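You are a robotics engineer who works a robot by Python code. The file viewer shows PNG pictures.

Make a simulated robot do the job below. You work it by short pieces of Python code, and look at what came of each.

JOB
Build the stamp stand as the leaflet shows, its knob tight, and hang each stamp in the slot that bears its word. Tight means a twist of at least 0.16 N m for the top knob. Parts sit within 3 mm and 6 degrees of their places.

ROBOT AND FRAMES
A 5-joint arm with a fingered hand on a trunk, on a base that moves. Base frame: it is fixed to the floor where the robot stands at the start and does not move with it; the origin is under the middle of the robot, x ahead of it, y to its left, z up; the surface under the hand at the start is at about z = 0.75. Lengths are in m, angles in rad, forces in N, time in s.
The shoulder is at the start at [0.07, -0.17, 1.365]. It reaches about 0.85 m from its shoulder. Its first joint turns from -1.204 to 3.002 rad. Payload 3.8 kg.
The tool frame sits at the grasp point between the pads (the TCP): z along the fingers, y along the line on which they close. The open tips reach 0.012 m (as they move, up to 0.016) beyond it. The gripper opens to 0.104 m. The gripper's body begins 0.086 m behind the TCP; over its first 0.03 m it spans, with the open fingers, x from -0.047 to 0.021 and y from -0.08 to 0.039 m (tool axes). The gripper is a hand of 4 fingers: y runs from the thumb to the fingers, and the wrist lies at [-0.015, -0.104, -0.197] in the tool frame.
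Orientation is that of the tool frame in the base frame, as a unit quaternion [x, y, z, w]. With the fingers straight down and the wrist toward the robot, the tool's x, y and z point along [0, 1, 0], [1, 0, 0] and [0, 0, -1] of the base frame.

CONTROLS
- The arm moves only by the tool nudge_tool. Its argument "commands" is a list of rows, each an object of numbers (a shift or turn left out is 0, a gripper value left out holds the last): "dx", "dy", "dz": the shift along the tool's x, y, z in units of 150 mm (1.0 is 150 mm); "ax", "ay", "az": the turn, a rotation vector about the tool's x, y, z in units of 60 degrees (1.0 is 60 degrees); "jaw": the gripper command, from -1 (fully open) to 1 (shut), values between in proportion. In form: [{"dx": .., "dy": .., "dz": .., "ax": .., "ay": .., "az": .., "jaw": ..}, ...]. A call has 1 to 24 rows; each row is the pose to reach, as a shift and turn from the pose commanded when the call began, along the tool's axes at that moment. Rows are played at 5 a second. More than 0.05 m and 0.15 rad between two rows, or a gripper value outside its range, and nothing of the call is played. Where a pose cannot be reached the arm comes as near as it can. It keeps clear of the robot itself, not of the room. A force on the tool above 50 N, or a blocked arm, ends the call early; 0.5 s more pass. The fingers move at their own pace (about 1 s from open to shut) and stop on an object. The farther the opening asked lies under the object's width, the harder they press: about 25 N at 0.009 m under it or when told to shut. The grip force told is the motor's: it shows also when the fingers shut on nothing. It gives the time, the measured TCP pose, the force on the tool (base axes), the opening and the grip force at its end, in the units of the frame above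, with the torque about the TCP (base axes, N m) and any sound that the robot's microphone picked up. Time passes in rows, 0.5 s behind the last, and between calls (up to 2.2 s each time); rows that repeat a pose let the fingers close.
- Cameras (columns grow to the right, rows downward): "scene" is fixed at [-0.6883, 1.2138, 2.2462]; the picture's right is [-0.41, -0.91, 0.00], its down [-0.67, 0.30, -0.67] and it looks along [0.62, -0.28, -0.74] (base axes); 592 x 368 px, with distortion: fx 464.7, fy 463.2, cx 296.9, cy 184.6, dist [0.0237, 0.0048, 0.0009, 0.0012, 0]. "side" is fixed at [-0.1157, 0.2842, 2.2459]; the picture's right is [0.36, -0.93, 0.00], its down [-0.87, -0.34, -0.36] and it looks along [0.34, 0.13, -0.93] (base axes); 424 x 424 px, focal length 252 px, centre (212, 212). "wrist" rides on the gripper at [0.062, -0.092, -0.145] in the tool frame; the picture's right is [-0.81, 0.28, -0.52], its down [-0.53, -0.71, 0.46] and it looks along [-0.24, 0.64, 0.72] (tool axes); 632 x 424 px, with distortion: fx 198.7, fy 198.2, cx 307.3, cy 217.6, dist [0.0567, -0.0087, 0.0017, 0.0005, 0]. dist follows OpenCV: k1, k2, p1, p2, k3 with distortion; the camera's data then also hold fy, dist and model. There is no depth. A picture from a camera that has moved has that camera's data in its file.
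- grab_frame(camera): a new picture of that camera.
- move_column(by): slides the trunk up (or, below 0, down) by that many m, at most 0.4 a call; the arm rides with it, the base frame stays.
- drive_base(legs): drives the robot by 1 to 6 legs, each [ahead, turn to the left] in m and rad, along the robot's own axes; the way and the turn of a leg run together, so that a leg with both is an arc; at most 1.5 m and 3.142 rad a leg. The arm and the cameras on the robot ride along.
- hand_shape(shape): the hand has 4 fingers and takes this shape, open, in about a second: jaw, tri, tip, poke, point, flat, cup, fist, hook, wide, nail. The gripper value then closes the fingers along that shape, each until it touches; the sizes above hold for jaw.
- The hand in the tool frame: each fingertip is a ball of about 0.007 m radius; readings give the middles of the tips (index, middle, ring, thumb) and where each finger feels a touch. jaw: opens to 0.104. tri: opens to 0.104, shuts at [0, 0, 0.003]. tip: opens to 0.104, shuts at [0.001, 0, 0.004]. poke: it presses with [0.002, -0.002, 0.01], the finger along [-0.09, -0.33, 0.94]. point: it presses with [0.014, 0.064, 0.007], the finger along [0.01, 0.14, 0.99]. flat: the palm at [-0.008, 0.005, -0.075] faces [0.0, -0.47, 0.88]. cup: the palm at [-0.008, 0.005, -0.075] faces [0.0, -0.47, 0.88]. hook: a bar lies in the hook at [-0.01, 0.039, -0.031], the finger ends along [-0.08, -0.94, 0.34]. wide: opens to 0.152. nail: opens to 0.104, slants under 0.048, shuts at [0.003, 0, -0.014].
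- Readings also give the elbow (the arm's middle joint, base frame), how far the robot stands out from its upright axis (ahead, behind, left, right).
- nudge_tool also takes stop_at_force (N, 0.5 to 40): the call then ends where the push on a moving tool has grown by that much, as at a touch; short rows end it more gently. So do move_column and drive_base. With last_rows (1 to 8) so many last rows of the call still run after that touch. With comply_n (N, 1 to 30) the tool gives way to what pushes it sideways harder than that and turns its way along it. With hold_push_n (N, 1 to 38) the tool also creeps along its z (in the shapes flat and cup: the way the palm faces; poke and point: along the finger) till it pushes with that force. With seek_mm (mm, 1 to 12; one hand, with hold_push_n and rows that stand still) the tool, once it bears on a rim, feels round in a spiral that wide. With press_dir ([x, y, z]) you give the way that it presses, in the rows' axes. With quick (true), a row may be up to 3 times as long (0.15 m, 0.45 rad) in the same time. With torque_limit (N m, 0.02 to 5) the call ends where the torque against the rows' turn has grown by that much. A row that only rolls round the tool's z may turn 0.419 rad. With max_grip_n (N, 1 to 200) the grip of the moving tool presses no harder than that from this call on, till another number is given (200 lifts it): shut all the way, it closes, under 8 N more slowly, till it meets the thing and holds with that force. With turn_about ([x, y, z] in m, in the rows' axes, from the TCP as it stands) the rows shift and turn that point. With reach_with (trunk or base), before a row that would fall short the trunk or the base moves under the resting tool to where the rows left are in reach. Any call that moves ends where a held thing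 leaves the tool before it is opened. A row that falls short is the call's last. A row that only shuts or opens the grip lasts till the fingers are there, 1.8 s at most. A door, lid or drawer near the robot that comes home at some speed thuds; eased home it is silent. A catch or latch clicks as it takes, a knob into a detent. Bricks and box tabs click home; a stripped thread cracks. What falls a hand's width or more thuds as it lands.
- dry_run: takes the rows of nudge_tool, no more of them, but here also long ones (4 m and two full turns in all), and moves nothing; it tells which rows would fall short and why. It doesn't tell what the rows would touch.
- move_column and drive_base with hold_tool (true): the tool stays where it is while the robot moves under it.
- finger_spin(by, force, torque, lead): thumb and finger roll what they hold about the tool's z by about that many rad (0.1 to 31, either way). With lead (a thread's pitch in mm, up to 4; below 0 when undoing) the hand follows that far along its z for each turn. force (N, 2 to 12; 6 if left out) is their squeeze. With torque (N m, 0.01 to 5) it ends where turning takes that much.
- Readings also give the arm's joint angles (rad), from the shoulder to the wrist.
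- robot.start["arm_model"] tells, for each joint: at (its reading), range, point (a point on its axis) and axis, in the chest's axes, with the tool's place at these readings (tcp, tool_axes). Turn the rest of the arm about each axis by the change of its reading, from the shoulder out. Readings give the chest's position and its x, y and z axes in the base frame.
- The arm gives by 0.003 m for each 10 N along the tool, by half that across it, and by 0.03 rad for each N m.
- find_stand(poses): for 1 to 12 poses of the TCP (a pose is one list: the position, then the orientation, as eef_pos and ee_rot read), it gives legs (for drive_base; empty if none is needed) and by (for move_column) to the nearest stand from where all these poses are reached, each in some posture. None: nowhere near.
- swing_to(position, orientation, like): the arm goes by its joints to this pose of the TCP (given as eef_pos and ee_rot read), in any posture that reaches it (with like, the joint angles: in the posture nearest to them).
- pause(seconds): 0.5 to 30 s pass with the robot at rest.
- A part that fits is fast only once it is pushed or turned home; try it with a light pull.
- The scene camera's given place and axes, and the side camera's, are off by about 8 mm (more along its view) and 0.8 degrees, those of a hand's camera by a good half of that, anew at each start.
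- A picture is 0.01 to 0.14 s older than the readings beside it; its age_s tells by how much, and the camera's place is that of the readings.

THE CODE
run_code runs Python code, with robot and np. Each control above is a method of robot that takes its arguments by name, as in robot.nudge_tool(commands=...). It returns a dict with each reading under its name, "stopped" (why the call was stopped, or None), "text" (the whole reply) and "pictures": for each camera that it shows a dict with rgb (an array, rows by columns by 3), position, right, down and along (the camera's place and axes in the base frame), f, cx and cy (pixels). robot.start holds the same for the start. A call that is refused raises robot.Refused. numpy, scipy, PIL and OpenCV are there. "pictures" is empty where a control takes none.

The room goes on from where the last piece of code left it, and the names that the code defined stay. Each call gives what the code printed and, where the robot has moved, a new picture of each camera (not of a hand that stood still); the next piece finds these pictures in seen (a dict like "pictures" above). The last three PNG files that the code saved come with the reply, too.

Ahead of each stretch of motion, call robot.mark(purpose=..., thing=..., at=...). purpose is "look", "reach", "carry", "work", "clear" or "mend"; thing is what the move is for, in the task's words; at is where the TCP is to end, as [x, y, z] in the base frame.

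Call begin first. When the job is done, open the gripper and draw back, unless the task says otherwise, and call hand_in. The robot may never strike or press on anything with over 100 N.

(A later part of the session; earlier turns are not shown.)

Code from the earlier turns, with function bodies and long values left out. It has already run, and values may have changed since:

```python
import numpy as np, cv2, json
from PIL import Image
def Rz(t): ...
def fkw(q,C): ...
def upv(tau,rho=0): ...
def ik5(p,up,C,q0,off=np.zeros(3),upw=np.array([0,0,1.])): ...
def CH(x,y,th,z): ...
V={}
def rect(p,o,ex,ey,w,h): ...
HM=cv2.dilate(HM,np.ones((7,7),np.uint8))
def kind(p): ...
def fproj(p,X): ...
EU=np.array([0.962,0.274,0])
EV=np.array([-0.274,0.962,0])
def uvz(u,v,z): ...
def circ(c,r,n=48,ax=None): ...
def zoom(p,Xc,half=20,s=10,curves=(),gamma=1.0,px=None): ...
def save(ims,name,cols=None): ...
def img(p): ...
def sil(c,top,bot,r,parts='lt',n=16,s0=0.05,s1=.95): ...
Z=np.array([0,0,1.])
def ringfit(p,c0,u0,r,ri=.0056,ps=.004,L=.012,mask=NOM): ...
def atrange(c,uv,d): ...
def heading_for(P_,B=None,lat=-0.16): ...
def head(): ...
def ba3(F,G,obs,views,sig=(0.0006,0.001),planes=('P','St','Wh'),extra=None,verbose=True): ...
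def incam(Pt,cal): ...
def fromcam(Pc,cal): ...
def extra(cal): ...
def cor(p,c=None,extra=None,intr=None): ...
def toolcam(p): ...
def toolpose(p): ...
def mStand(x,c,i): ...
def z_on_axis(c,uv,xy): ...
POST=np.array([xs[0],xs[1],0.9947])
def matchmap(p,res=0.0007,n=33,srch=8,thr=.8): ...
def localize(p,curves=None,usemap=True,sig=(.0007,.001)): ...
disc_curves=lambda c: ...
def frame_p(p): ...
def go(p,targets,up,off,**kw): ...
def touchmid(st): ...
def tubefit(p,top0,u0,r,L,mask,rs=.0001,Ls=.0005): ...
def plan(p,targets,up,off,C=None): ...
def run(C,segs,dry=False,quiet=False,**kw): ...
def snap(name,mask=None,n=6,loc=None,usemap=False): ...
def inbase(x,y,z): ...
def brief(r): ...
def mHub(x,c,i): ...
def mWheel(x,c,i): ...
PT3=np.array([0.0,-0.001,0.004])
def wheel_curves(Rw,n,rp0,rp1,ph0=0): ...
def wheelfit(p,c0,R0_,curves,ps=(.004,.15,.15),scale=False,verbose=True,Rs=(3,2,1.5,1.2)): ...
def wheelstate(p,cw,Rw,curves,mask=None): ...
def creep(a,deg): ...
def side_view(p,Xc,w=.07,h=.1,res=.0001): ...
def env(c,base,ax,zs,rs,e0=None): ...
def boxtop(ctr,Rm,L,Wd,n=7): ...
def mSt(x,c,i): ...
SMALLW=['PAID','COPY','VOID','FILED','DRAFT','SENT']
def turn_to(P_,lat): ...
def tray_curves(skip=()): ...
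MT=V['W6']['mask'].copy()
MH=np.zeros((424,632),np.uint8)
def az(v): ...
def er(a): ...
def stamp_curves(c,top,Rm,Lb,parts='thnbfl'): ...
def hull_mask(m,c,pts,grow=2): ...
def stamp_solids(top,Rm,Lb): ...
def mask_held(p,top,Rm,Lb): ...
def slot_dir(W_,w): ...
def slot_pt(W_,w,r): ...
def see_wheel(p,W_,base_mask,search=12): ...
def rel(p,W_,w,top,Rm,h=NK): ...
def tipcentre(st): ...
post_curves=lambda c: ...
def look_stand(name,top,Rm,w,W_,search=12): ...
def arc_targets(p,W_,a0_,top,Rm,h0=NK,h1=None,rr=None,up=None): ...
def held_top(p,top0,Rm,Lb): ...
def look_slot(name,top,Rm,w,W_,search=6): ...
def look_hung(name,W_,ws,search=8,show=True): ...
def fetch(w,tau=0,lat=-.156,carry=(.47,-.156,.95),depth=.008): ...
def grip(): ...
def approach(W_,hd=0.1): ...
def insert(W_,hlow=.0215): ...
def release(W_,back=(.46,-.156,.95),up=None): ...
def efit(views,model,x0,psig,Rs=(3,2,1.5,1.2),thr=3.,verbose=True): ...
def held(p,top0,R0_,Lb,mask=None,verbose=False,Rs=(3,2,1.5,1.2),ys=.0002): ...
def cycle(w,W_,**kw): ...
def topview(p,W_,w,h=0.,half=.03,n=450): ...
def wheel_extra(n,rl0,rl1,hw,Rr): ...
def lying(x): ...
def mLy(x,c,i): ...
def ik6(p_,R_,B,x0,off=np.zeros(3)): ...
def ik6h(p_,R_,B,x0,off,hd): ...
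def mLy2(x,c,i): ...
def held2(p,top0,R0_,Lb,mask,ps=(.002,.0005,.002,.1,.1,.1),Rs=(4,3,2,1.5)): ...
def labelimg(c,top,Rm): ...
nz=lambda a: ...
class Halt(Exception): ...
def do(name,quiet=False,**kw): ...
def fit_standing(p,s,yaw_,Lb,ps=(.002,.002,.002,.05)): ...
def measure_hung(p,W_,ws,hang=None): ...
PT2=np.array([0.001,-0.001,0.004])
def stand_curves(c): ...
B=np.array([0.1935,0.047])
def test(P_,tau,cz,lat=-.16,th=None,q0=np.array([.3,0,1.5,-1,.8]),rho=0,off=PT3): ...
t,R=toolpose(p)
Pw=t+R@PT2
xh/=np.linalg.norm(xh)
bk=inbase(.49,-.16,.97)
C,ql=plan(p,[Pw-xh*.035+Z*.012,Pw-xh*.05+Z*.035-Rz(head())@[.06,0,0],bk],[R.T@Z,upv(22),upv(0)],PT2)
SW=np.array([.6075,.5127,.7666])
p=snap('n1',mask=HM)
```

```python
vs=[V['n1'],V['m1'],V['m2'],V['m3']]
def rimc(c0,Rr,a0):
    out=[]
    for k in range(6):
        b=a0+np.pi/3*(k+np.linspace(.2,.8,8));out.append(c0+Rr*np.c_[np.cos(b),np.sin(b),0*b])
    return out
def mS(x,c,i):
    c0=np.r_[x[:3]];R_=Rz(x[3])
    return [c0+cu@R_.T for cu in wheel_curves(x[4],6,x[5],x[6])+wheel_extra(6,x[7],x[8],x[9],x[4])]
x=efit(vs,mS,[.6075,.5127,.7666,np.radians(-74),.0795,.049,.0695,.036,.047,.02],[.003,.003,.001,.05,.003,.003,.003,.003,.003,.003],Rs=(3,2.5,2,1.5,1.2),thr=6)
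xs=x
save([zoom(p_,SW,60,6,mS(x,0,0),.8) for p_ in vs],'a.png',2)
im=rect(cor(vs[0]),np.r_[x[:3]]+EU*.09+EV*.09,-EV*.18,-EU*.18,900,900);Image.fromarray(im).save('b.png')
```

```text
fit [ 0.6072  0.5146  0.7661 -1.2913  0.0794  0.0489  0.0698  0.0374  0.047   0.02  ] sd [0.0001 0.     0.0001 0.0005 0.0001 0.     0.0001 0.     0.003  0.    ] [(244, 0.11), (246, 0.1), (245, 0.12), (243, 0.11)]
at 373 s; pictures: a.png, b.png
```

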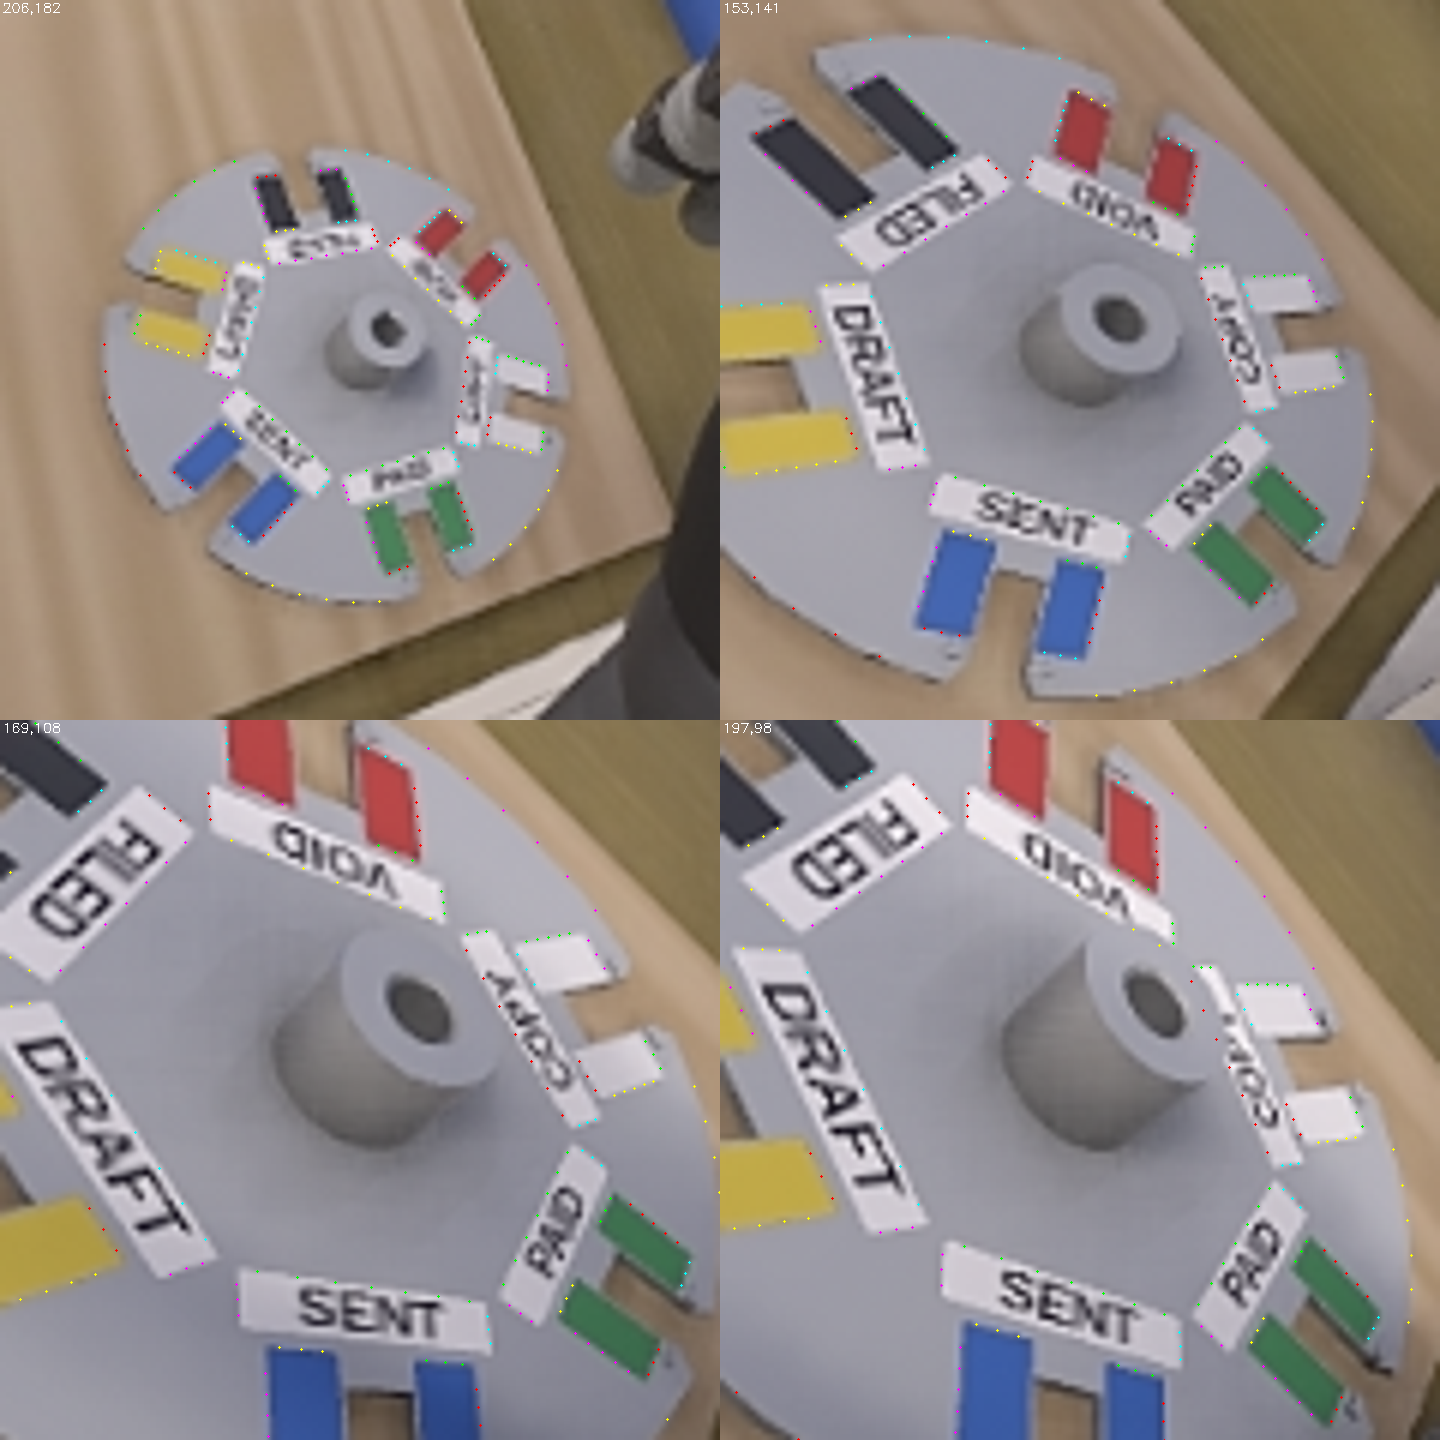

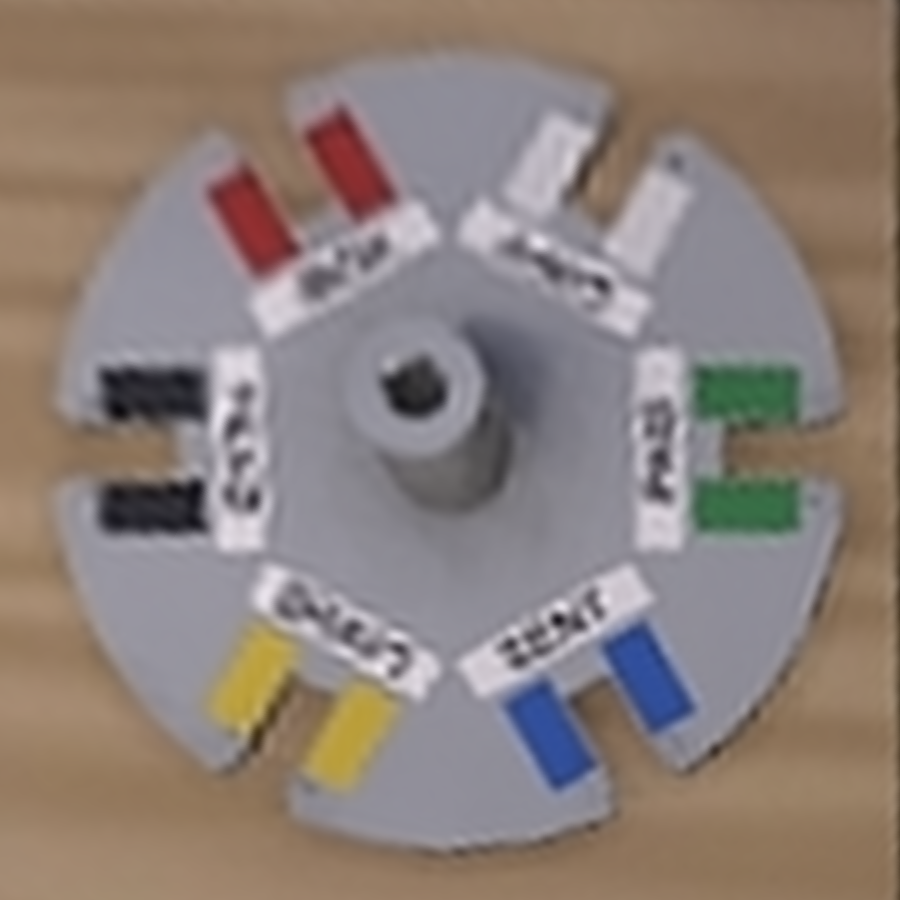

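```python
SW=xs[:3].copy();SWyaw=xs[3]
SCUR=wheel_curves(xs[4],6,xs[5],xs[6])+wheel_extra(6,xs[7],.047,xs[9],xs[4])
def mh(x,c,i): return sil(c,np.r_[x[:2],x[2]],np.r_[x[:2],SW[2]],x[3],'ltb',n=14)+[circ(np.r_[x[:3]],x[4],16)]
xh_=efit(vs,mh,[SW[0],SW[1],.788,.0125,.0057],[.001,.001,.002,.001,.001],Rs=(2,1.5,1.2))
RG=uvz(.558,.38,.768);KN=np.array([.456,.440,.79])
names=[]
for k,p_ in V.items():
    try:
        if kind(p_)!='w': continue
    except Exception: continue
    c=cor(p_);uv=fproj(c,np.array([RG,KN]));d=np.linalg.norm(c['position']-KN)
    fr=(KN-c['position'])@c['along']
    m=p_.get('mask',HM)
    if fr>.03 and (uv[:,0]>15).all() and (uv[:,0]<615).all() and (uv[:,1]>15).all() and (uv[:,1]<410).all() and not m[int(uv[1,1]),int(uv[1,0])]:
        names.append((round(d,3),k,c['position'].round(2),p_.get('ext') is not None))
for n in sorted(names,key=lambda t:t[0])[:30]: print(n)
```

```text
fit [0.607  0.5146 0.7885 0.0128 0.0054] sd [0.0001 0.     0.0001 0.     0.0001] [(70, 0.12), (70, 0.13), (69, 0.21), (69, 0.16)]
(np.float64(0.251), 'c_OVERDUE', array([0.31, 0.36, 0.98]), True)
(np.float64(0.288), 'c_POSTED', array([0.25, 0.39, 0.98]), True)
(np.float64(0.306), 'b_POSTED', array([0.25, 0.39, 1.01]), True)
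(np.float64(0.316), 'W17', array([0.41, 0.4 , 1.1 ]), True)
(np.float64(0.329), 'a_CHECKED', array([0.35, 0.42, 1.1 ]), True)
(np.float64(0.33), 'W4', array([0.36, 0.4 , 1.1 ]), True)
(np.float64(0.33), 'W5', array([0.36, 0.4 , 1.1 ]), False)
(np.float64(0.334), 'd_CHECKED', array([0.33, 0.42, 1.1 ]), False)
(np.float64(0.336), 'a_OVERDUE', array([0.32, 0.42, 1.1 ]), True)
(np.float64(0.336), 'n1', array([0.46, 0.37, 1.12]), True)
(np.float64(0.337), 'k1', array([0.35, 0.42, 1.11]), True)
(np.float64(0.342), 'd_OVERDUE', array([0.31, 0.42, 1.1 ]), False)
(np.float64(0.345), 'W3', array([0.49, 0.3 , 1.1 ]), True)
(np.float64(0.355), 'd_RECEIVED', array([0.28, 0.43, 1.1 ]), False)
(np.float64(0.359), 'a_URGENT', array([0.27, 0.42, 1.1 ]), True)
(np.float64(0.361), 'd_URGENT', array([0.27, 0.43, 1.1 ]), False)
at 373 s; pictures: none, as the robot has not moved
```

```python
p=V['n1'];G=np.r_[SW[:2],SW[2]+.012]
C,ql=plan(p,[G+Z*.06,G+Z*.025],upv(0),PT3)
r=run(C,[(ql,.042,.028)])
p=snap('n2',mask=MT)
def sw_curves(c): return [SW+cu@Rz(SWyaw).T for cu in SCUR]
localize(p,sw_curves,usemap=False,sig=(.0015,.002));t,R=toolpose(p)
print('pinch-hub',(t+R@PT3-G)*1000,'axis',R.T@Z)
save([zoom(p,SW,90,5,sw_curves(0),.8)],'a.png')
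```

```text
t=377.8 p=[0.6055, 0.516, 0.8054] F=[0.0, 0.2, 1.1] T=[0.03, -0.01, -0.01] gap=0.0417 grip=0.0 xyh=[0.1942, 0.0501, 1.105] q [ 0.363  0.003  1.196 -0.915  0.003] cz 1.3433  
  rows 8 tcp [0.6073 0.516  0.8065] err mm [-0.3997  0.4955 -0.6681]
loc [-0.0003  0.0005  0.0001 -0.0005  0.0017  0.002 ] 0  171 0.11
pinch-hub [-0.314   0.0277 23.9886] axis [-0.0018 -0.0007 -1.    ]
at 378 s; pictures: scene, wrist, side, a.png
```

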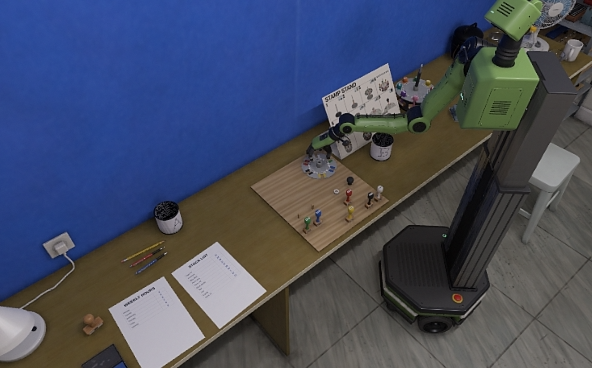

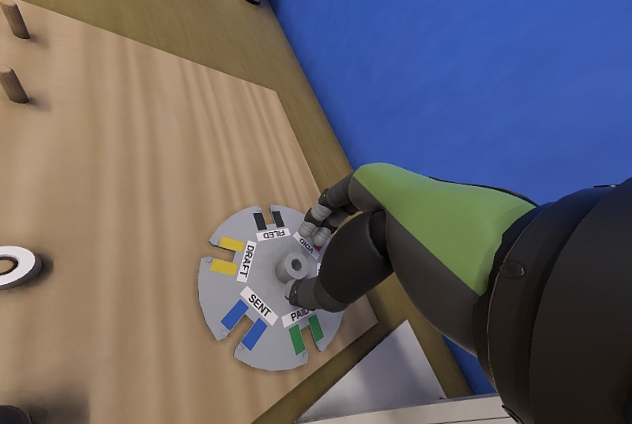

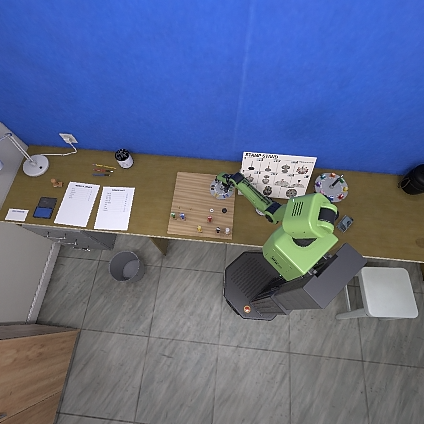

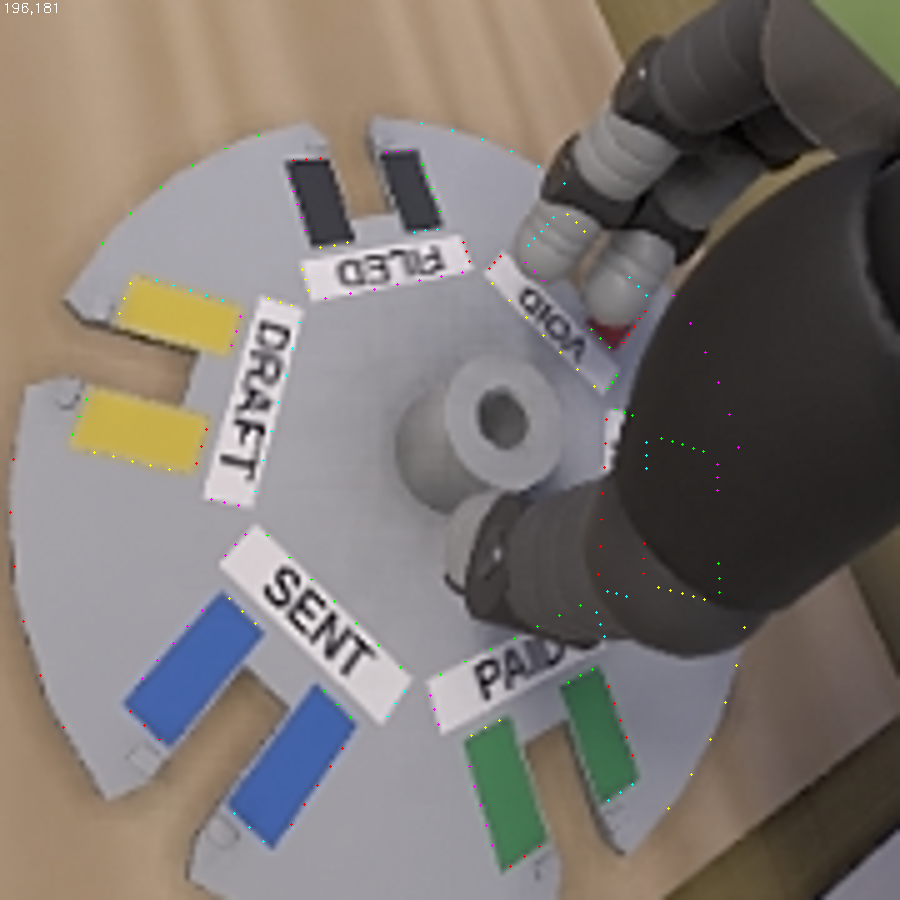

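```python
G=np.r_[SW[:2],SW[2]+.0125]
C,ql=plan(p,[G],upv(0),PT3)
r=run(C,[(ql,.040,.012),('wait',2,'shut')],max_grip_n=15)
print(r['touch'],r['fingertips'])
p=snap('n3',mask=MH,n=3);localize(p,sw_curves,usemap=False,sig=(.0015,.002));t,R=toolpose(p)
print('pinch-hub',(t+R@PT3-G)*1000)
T=r['touch']
if T[0] is not None and T[1] is not None and T[3] is not None:
    cw=R.T@(SW-t);Rw=R.T@Rz(SWyaw)
    robot.mark(purpose='carry',thing='small wheel',at=[.8285,-.1294,.962])
    Pw=t+R@PT3
    C,ql=plan(p,[Pw+Z*.025,Pw+Z*.07,inbase(.54,-.16,.96),inbase(.495,-.16,1.025)],R.T@Z,PT3)
    r=run(C,[(ql[:1],None,.008),(ql[1:],None,.026)])
    p=snap('n4',mask=MH)
    cw,Rw,cu=wheelstate(p,cw,Rw,SCUR,MH)
    save([zoom(toolcam(p),cw,100,4,cu,.8)],'a.png')
```

```text
t=380.2 p=[0.6073, 0.5156, 0.7829] F=[-0.7, 0.6, -0.3] Fm=[-0.32, 0.84, 0.36] T=[0.03, 0.02, -0.06] gap=0.0154 grip=13.0 xyh=[0.1942, 0.0501, 1.105] touch=[[0.0069, 0.0091, 0.0047], [-0.0071, 0.0099, 0.0038], None, [-0.0016, -0.0133, 0.0029]] q [ 0.375  0.003  1.096 -0.827  0.007] cz 1.3433  
  rows 4 tcp [0.607  0.5167 0.7844] err mm [-0.6651  1.1616  1.7277]
[[0.0069, 0.0091, 0.0047], [-0.0071, 0.0099, 0.0038], None, [-0.0016, -0.0133, 0.0029]] [[0.0088, 0.0125, 0.0049], [-0.0096, 0.0144, 0.0042], [-0.0253, -0.0069, -0.06], [0.0001, -0.0179, 0.0032]]
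loc [-0.0007 -0.0002  0.0005 -0.0033  0.0056  0.0083] 0  161 0.11
pinch-hub [-0.4614  1.0527  1.2456]
t=384.2 p=[0.5577, 0.4152, 1.0272] F=[0.2, 0.7, -1.7] T=[-0.02, 0.0, 0.02] gap=0.0139 grip=14.8 xyh=[0.1942, 0.0501, 1.105] touch=[[0.0068, 0.0082, 0.0036], [-0.0069, 0.0107, 0.0039], None, [-0.0008, -0.0113, 0.0035]] q [ 0.269  0.014  2.196 -1.822  0.024] cz 1.3433  
  rows 14 tcp [0.5587 0.4158 1.03  ] err mm [-0.1178 -0.7674  1.0031]
in tool [-0.0012 -0.0018  0.0179] [-0.0084  0.0092 -0.9999] | axis world [0.0143 0.007  0.9999] bore-post mm [-269.6659  542.9796   14.3862]
at 384 s; pictures: scene, wrist, side, a.png
```

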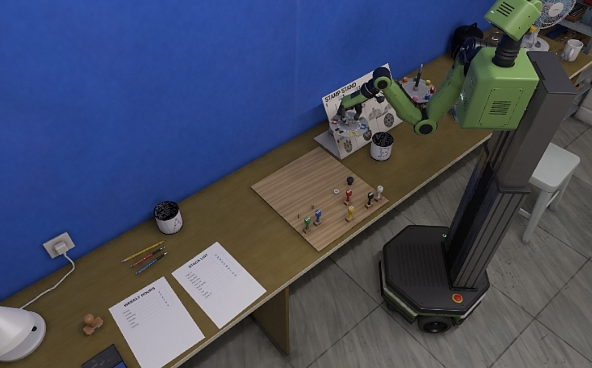

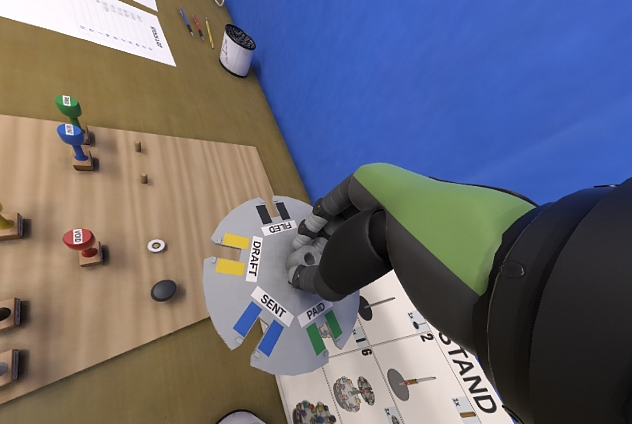

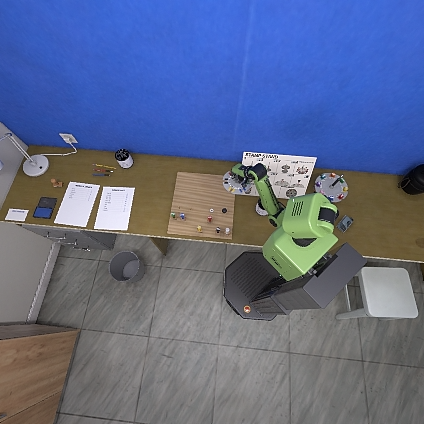

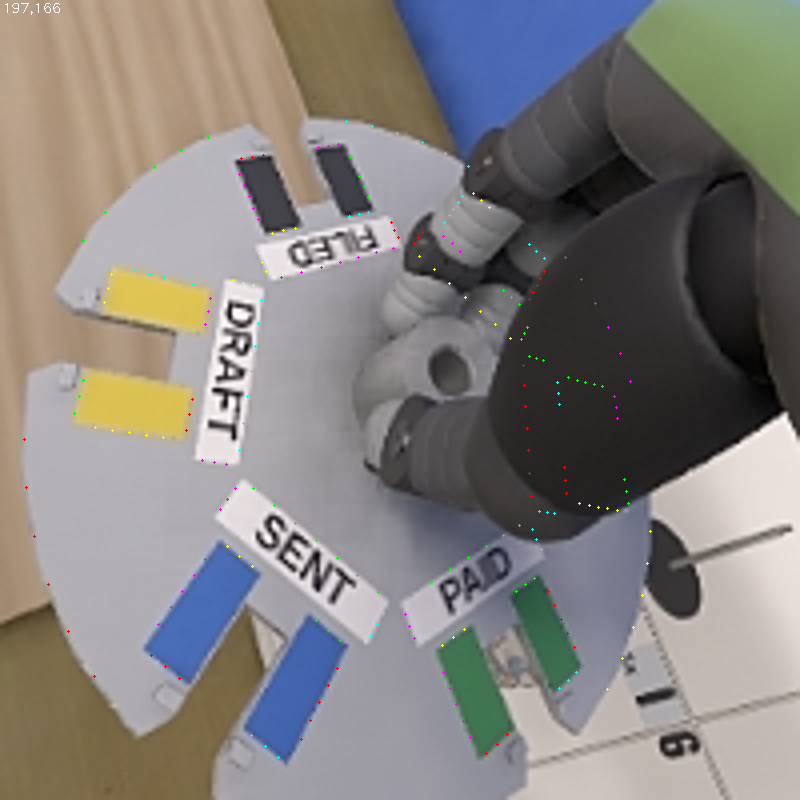

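```python
r=turn_to(POST,-.16)
p=snap('n5',mask=MH)
cw,Rw,cu=wheelstate(p,cw,Rw,SCUR,MH)
def wmask(p,cw,Rw,base=MH):
    m=base.copy();hull_mask(m,cor(toolcam(p)),[cw+circ(np.zeros(3),.0815,40)@Rw.T,cw+circ(-Z*.004,.0815,40)@Rw.T],2);return m
p['mask']=wmask(p,cw,Rw)
localize(p,post_curves,usemap=True,sig=(.001,.0015))
Image.fromarray(p['rgb']).resize((1264,848),Image.BICUBIC).save('a.png')
save([zoom(p,POST,70,6,post_curves(cor(p))+[circ(POST,.004,12)],.8)],'b.png')
```

```text
t=387.4 p=[0.6846, -0.1177, 1.0281] F=[-0.7, 0.3, -1.6] T=[0.0, -0.02, -0.01] gap=0.014 grip=15.1 xyh=[0.1909, 0.0494, -0.013] touch=[[0.0069, 0.0076, 0.0042], [-0.0071, 0.0117, 0.0037], None, [-0.0017, -0.0121, 0.0023]] q [ 0.272  0.014  2.194 -1.822  0.024] cz 1.3433  
in tool [-0.0017 -0.0016  0.0179] [-0.012   0.0137 -0.9998] | axis world [ 0.0158 -0.0116  0.9998] bore-post mm [-146.1841   10.2994   13.613 ]
loc [ 0.0015  0.0001  0.0004 -0.0007 -0.001   0.0025] 55 0.03 7 0.09
at 387 s; pictures: scene, wrist, side, a.png, b.png
```

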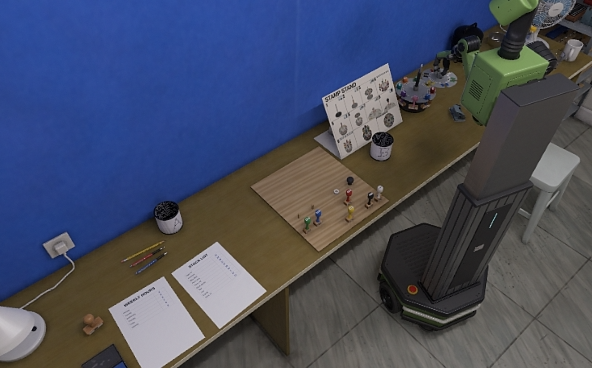

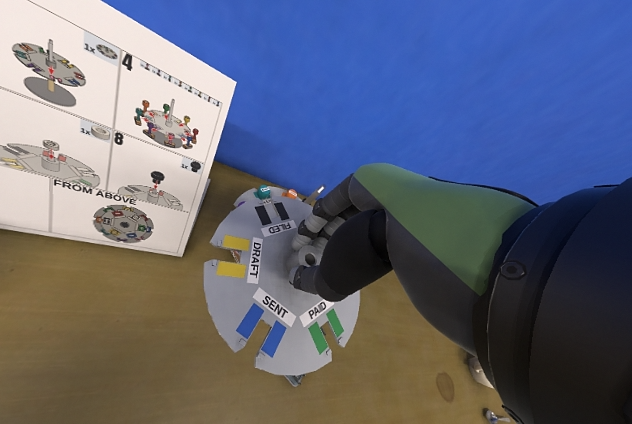

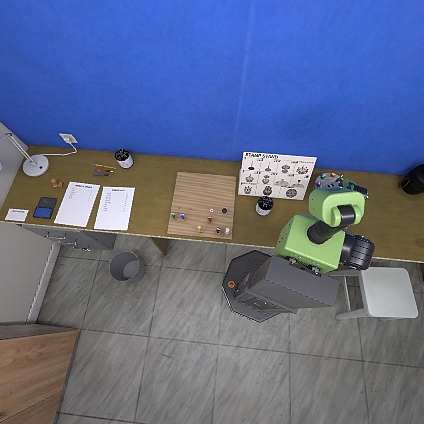

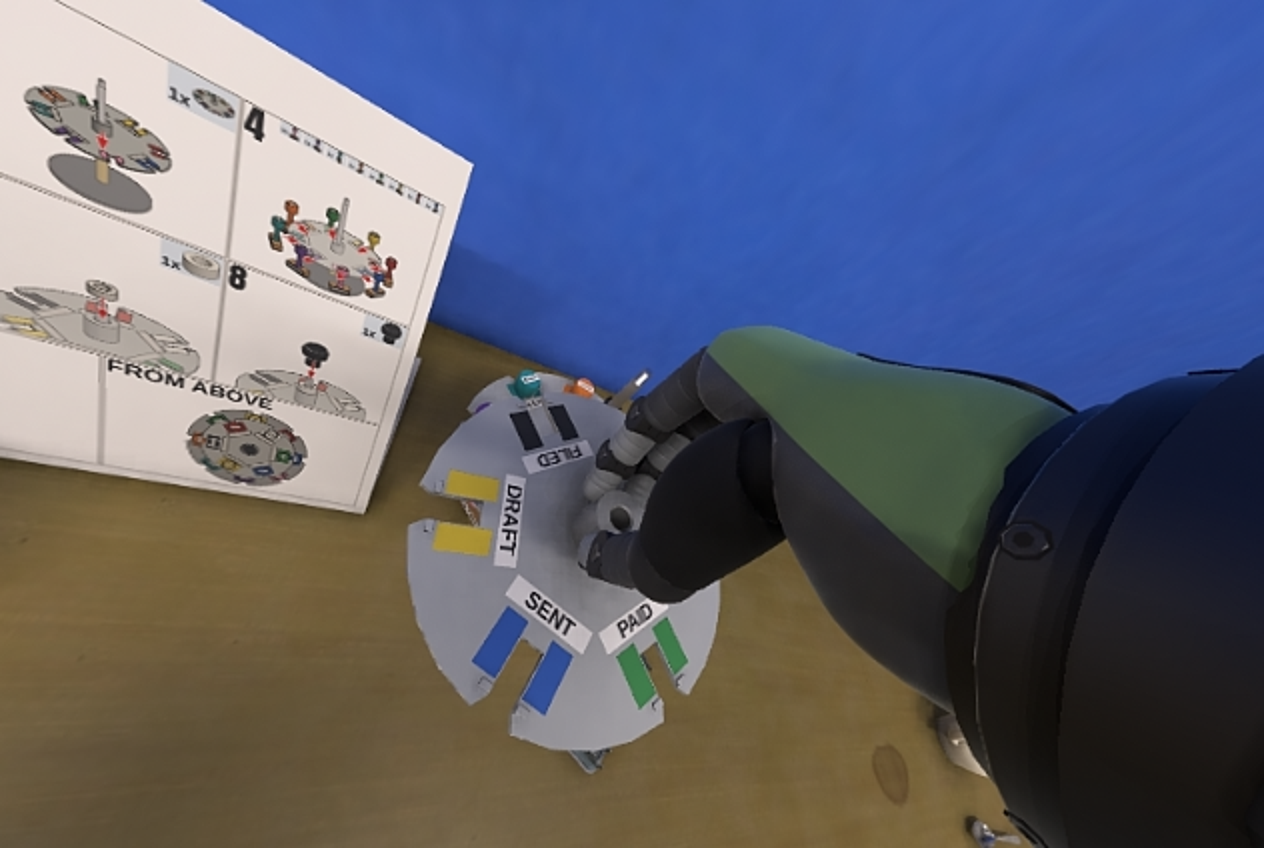

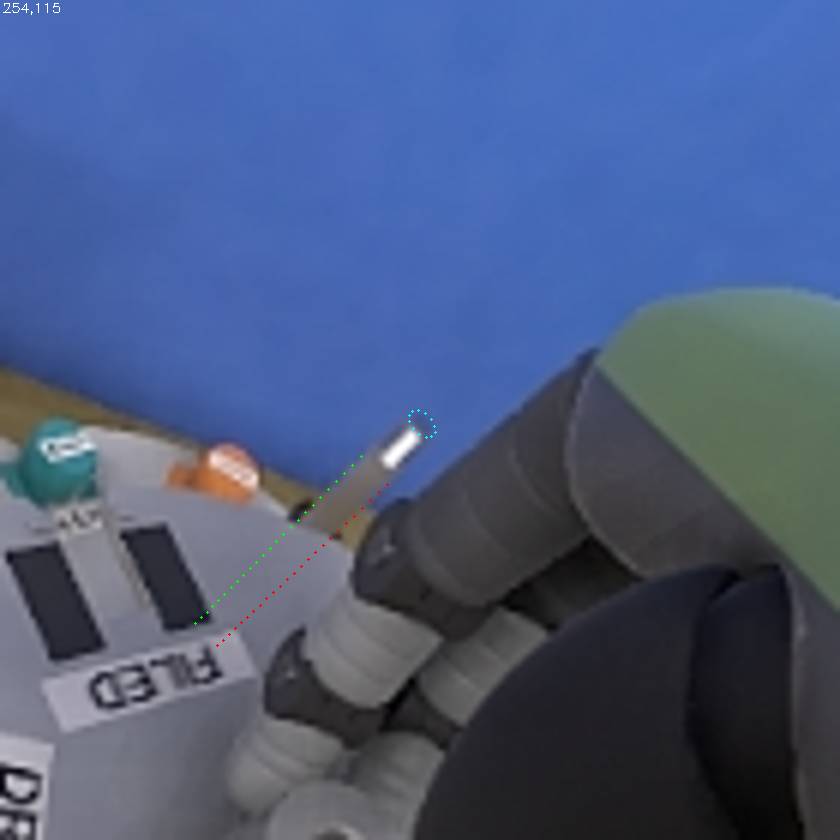

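```python
b=cw-Rw[:,2]*.003
C,ql=plan(p,[POST+Z*.012-np.array([.05,0,0]),POST+Z*.005],Rw[:,2],b)
r=run(C,[(ql,None,.022)])
p=snap('n6',mask=MH)
cw,Rw,cu=wheelstate(p,cw,Rw,SCUR,MH);p['mask']=wmask(p,cw,Rw)
localize(p,None,usemap=True,sig=(.001,.0015))
cw,Rw,cu=wheelstate(p,cw,Rw,SCUR,MH)
Image.fromarray(p['rgb']).resize((1264,848),Image.BICUBIC).save('a.png')
```

```text
t=389.3 p=[0.8306, -0.1261, 1.0195] F=[0.3, -0.4, -1.8] T=[0.0, -0.01, -0.02] gap=0.0139 grip=15.3 xyh=[0.1909, 0.0494, -0.011] touch=[[0.0064, 0.0078, 0.0045], [-0.0065, 0.011, 0.0047], None, [-0.0007, -0.0124, 0.0028]] q [ 0.59   0.023  1.592 -1.525  0.014] cz 1.3433  
  rows 7 tcp [ 0.8299 -0.1272  1.0208] err mm [-0.0409  0.3286  0.1784]
in tool [-0.002  -0.0017  0.018 ] [-0.0181  0.0135 -0.9997] | axis world [ 0.0009 -0.0081  1.    ] bore-post mm [-0.1     0.1721  5.076 ]
loc [ 0.0001  0.0007  0.0002 -0.001  -0.0006  0.0004] 9 0.04 0 
in tool [-0.002  -0.0017  0.018 ] [-0.0181  0.0135 -0.9997] | axis world [ 0.0019 -0.0085  1.    ] bore-post mm [-0.623  -0.2353  4.5271]
at 389 s; pictures: scene, wrist, side, a.png
```

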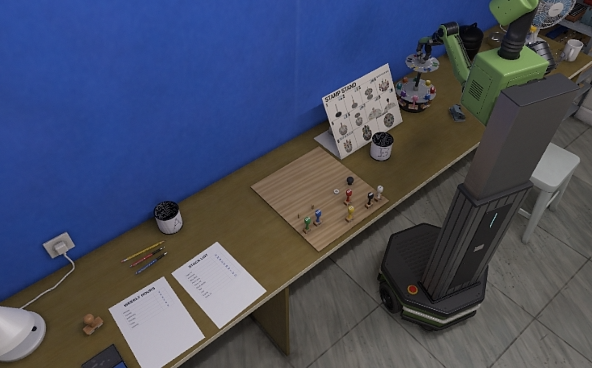

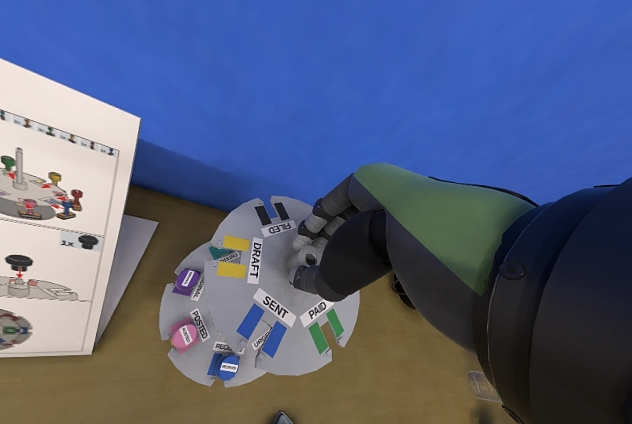

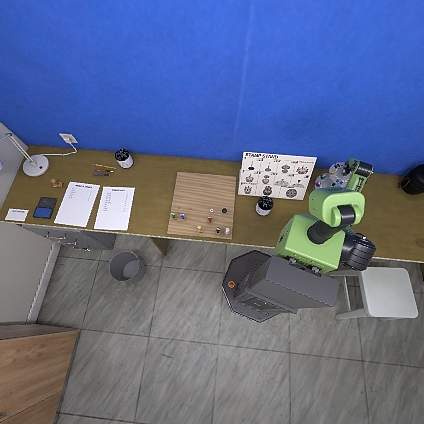

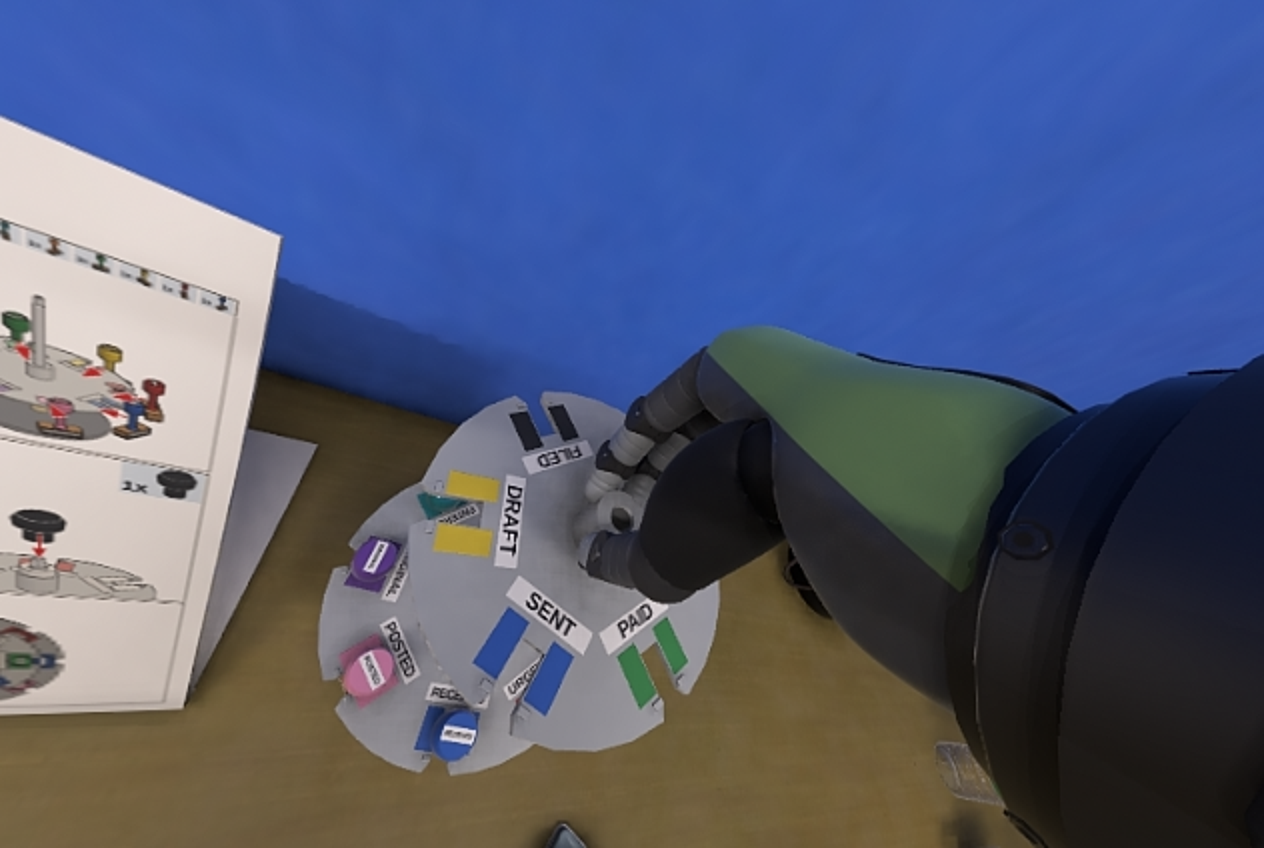

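```python
r=do('move_column',by=-.059,stop_at_force=3)
p=snap('n7',mask=MH)
cw,Rw,cu=wheelstate(p,cw,Rw,SCUR,MH);p['mask']=wmask(p,cw,Rw)
save([zoom(toolcam(p),cw,50,8,[],.8)],'a.png')
```

```text
t=393.3 p=[0.8295, -0.1257, 0.9651] F=[2.5, -0.1, -1.5] T=[0.0, -0.04, -0.01] gap=0.0146 grip=14.0 xyh=[0.1909, 0.0494, -0.011] touch=[[0.006, 0.0084, 0.0038], [-0.0072, 0.0113, 0.0036], None, [0.0003, -0.0116, 0.0033]] q [ 0.586  0.023  1.588 -1.518  0.014] cz 1.2905 STOP: the force on the tool changed by as much as was asked; the commanded pose is now the measured one 
in tool [-0.0021 -0.0019  0.0176] [-0.0117  0.0168 -0.9998] | axis world [ 0.0044 -0.0023  1.    ] bore-post mm [ -0.0526   1.355  -49.0567]
at 393 s; pictures: scene, wrist, side, a.png
```

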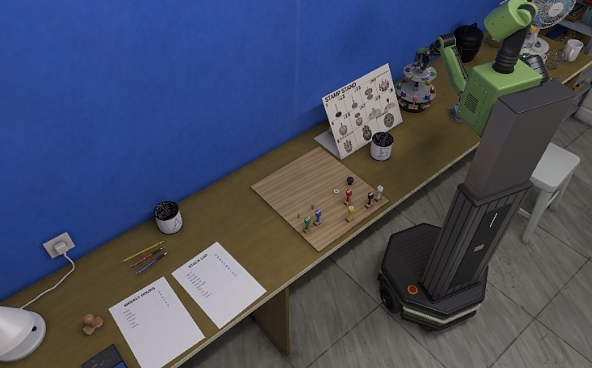

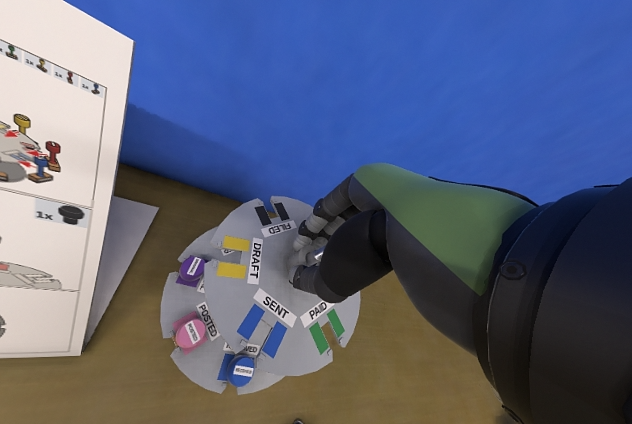

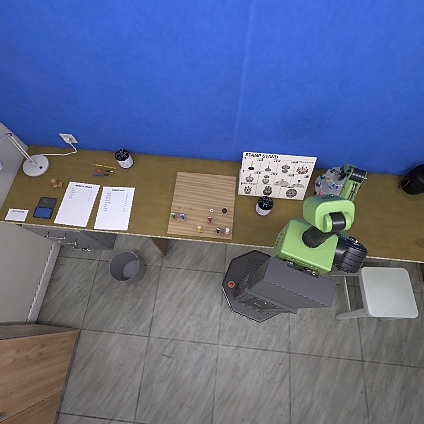

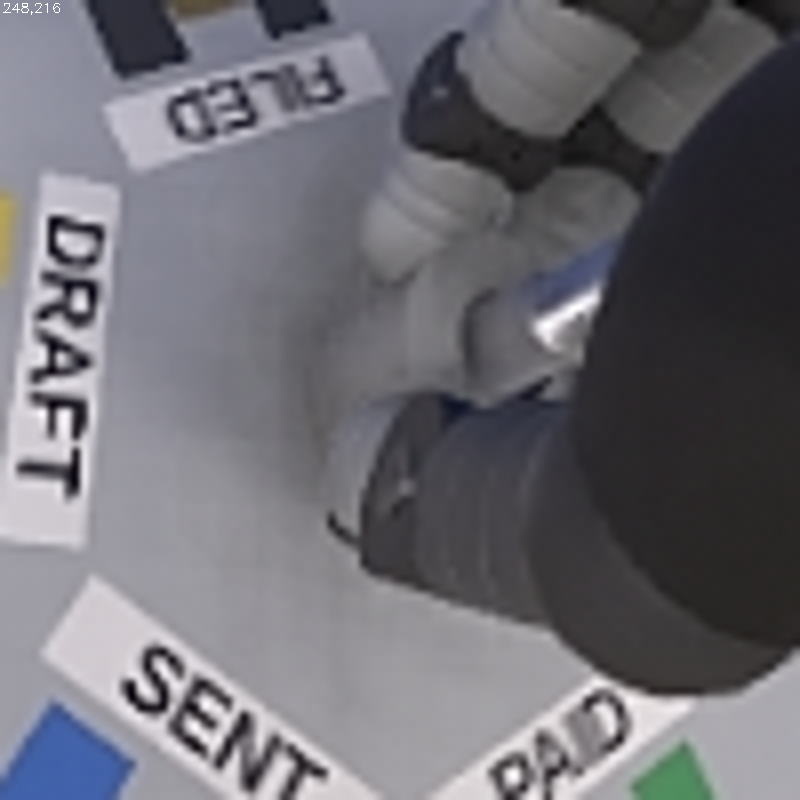

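```python
t,R=toolpose(p);Pw=t+R@PT3
C,ql=plan(p,[Pw+np.array([.0005,-.0003,-.004])],R.T@Z,PT3)
r=run(C,[(ql,None,.002),('wait',2,None)],stop_at_force=4)
p=snap('n8',mask=MH)
cw,Rw,cu=wheelstate(p,cw,Rw,SCUR,MH);p['mask']=wmask(p,cw,Rw)
```

```text
t=394.5 p=[0.8298, -0.126, 0.9649] F=[0.2, 1.1, 0.3] T=[-0.02, -0.05, 0.02] gap=0.0148 grip=15.0 xyh=[0.1909, 0.0494, -0.011] touch=[[0.0057, 0.0079, 0.0039], [-0.0078, 0.0106, 0.003], None, [-0.0001, -0.012, 0.0028]] q [ 0.588  0.023  1.587 -1.517  0.014] cz 1.2904 STOP: stopped in row 3: the force on the tool changed by as much as was asked; the commanded pose now lies on the row's line, as far along as the tool got {'stopped in row 3': "the force on the tool changed by as much as was asked; the commanded pose now lies on the row's line, as far along as the tool got"}
  rows 5 tcp [ 0.8305 -0.1262  0.966 ] err mm [-0.1552 -0.0053  3.7787]
in tool [-0.002  -0.002   0.0174] [-0.015   0.0179 -0.9997] | axis world [ 0.0049 -0.0051  1.    ] bore-post mm [  0.1561   1.1383 -49.104 ]
at 394 s; pictures: scene, wrist, side
```

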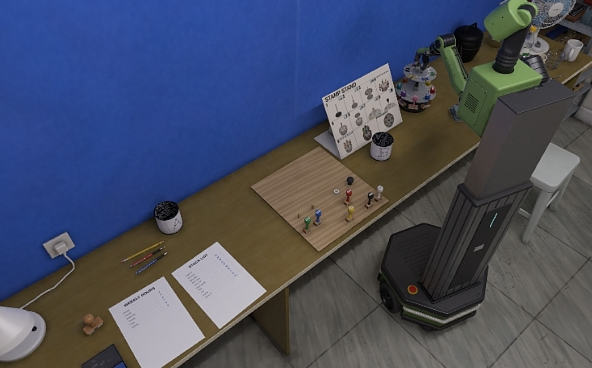

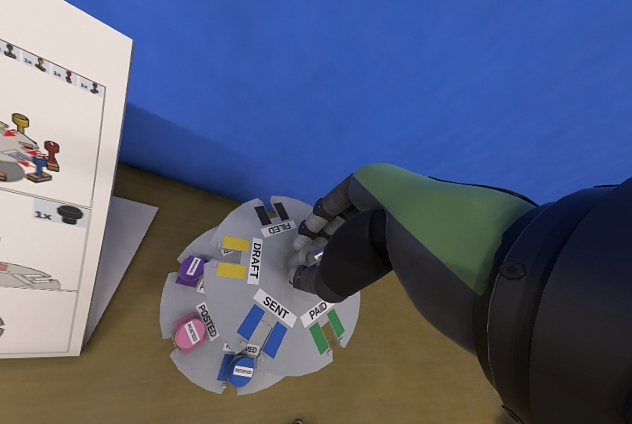

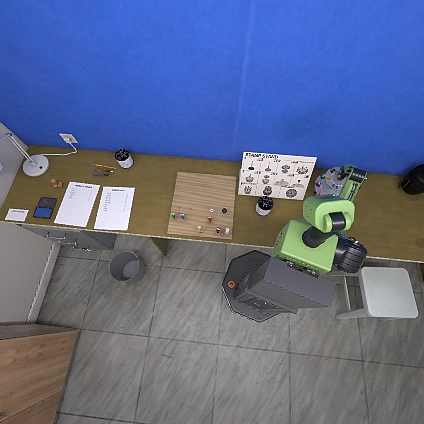

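```python
t,R=toolpose(p);Pw=t+R@PT3
WU=dict(c=t+R@cw,R=R@Rw,curves=SCUR,words=SMALLW,Rr=.0794,rp=.059,hung=[],patch=(.0489,.0698))
print(WU['c'],{w:round(az(slot_dir(WU,w)),1) for w in SMALLW})
bk=inbase(.44,-.16,.98)
C,ql=plan(p,[Pw+Z*.05,Pw+Z*.062-np.array([.05,0,0]),bk],upv(0),PT3)
robot.mark(purpose='clear',thing='small wheel',at=[float(v) for v in bk])
r=run(C,[('wait',2,.042),(ql[:1],.042,.018),(ql[1:],.042,.03)])
p=snap('n9',mask=MT)
Image.fromarray(p['rgb']).resize((1264,848),Image.BICUBIC).save('a.png')
vv=['n1','n4','W17','c_OVERDUE']
save([zoom(V[k],RG,18,10,[],.8) for k in vv]+[zoom(V[k],KN,18,10,[],.6) for k in vv],'b.png',4)
save([zoom(V['n2'],RG,40,8,[],.8),zoom(V['n6'],KN,40,8,[],.8,px=(40,268))],'c.png')
```

```text
[ 0.8286 -0.1283  0.9486] {'PAID': np.float64(228.4), 'COPY': np.float64(288.4), 'VOID': np.float64(348.4), 'FILED': np.float64(48.4), 'DRAFT': np.float64(108.4), 'SENT': np.float64(168.4)}
t=398.3 p=[0.6296, -0.1167, 0.9832] F=[-0.1, 0.4, -0.6] T=[-0.01, -0.04, -0.04] gap=0.0421 grip=0.0 xyh=[0.191, 0.0494, -0.011] q [ 0.157  0.017  2.396 -1.901  0.033] cz 1.2904  
  rows 12 tcp [ 0.6307 -0.1173  0.9845] err mm [-0.933  -0.2604  0.5473]
at 398 s; pictures: scene, wrist, side, a.png, b.png, c.png
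```

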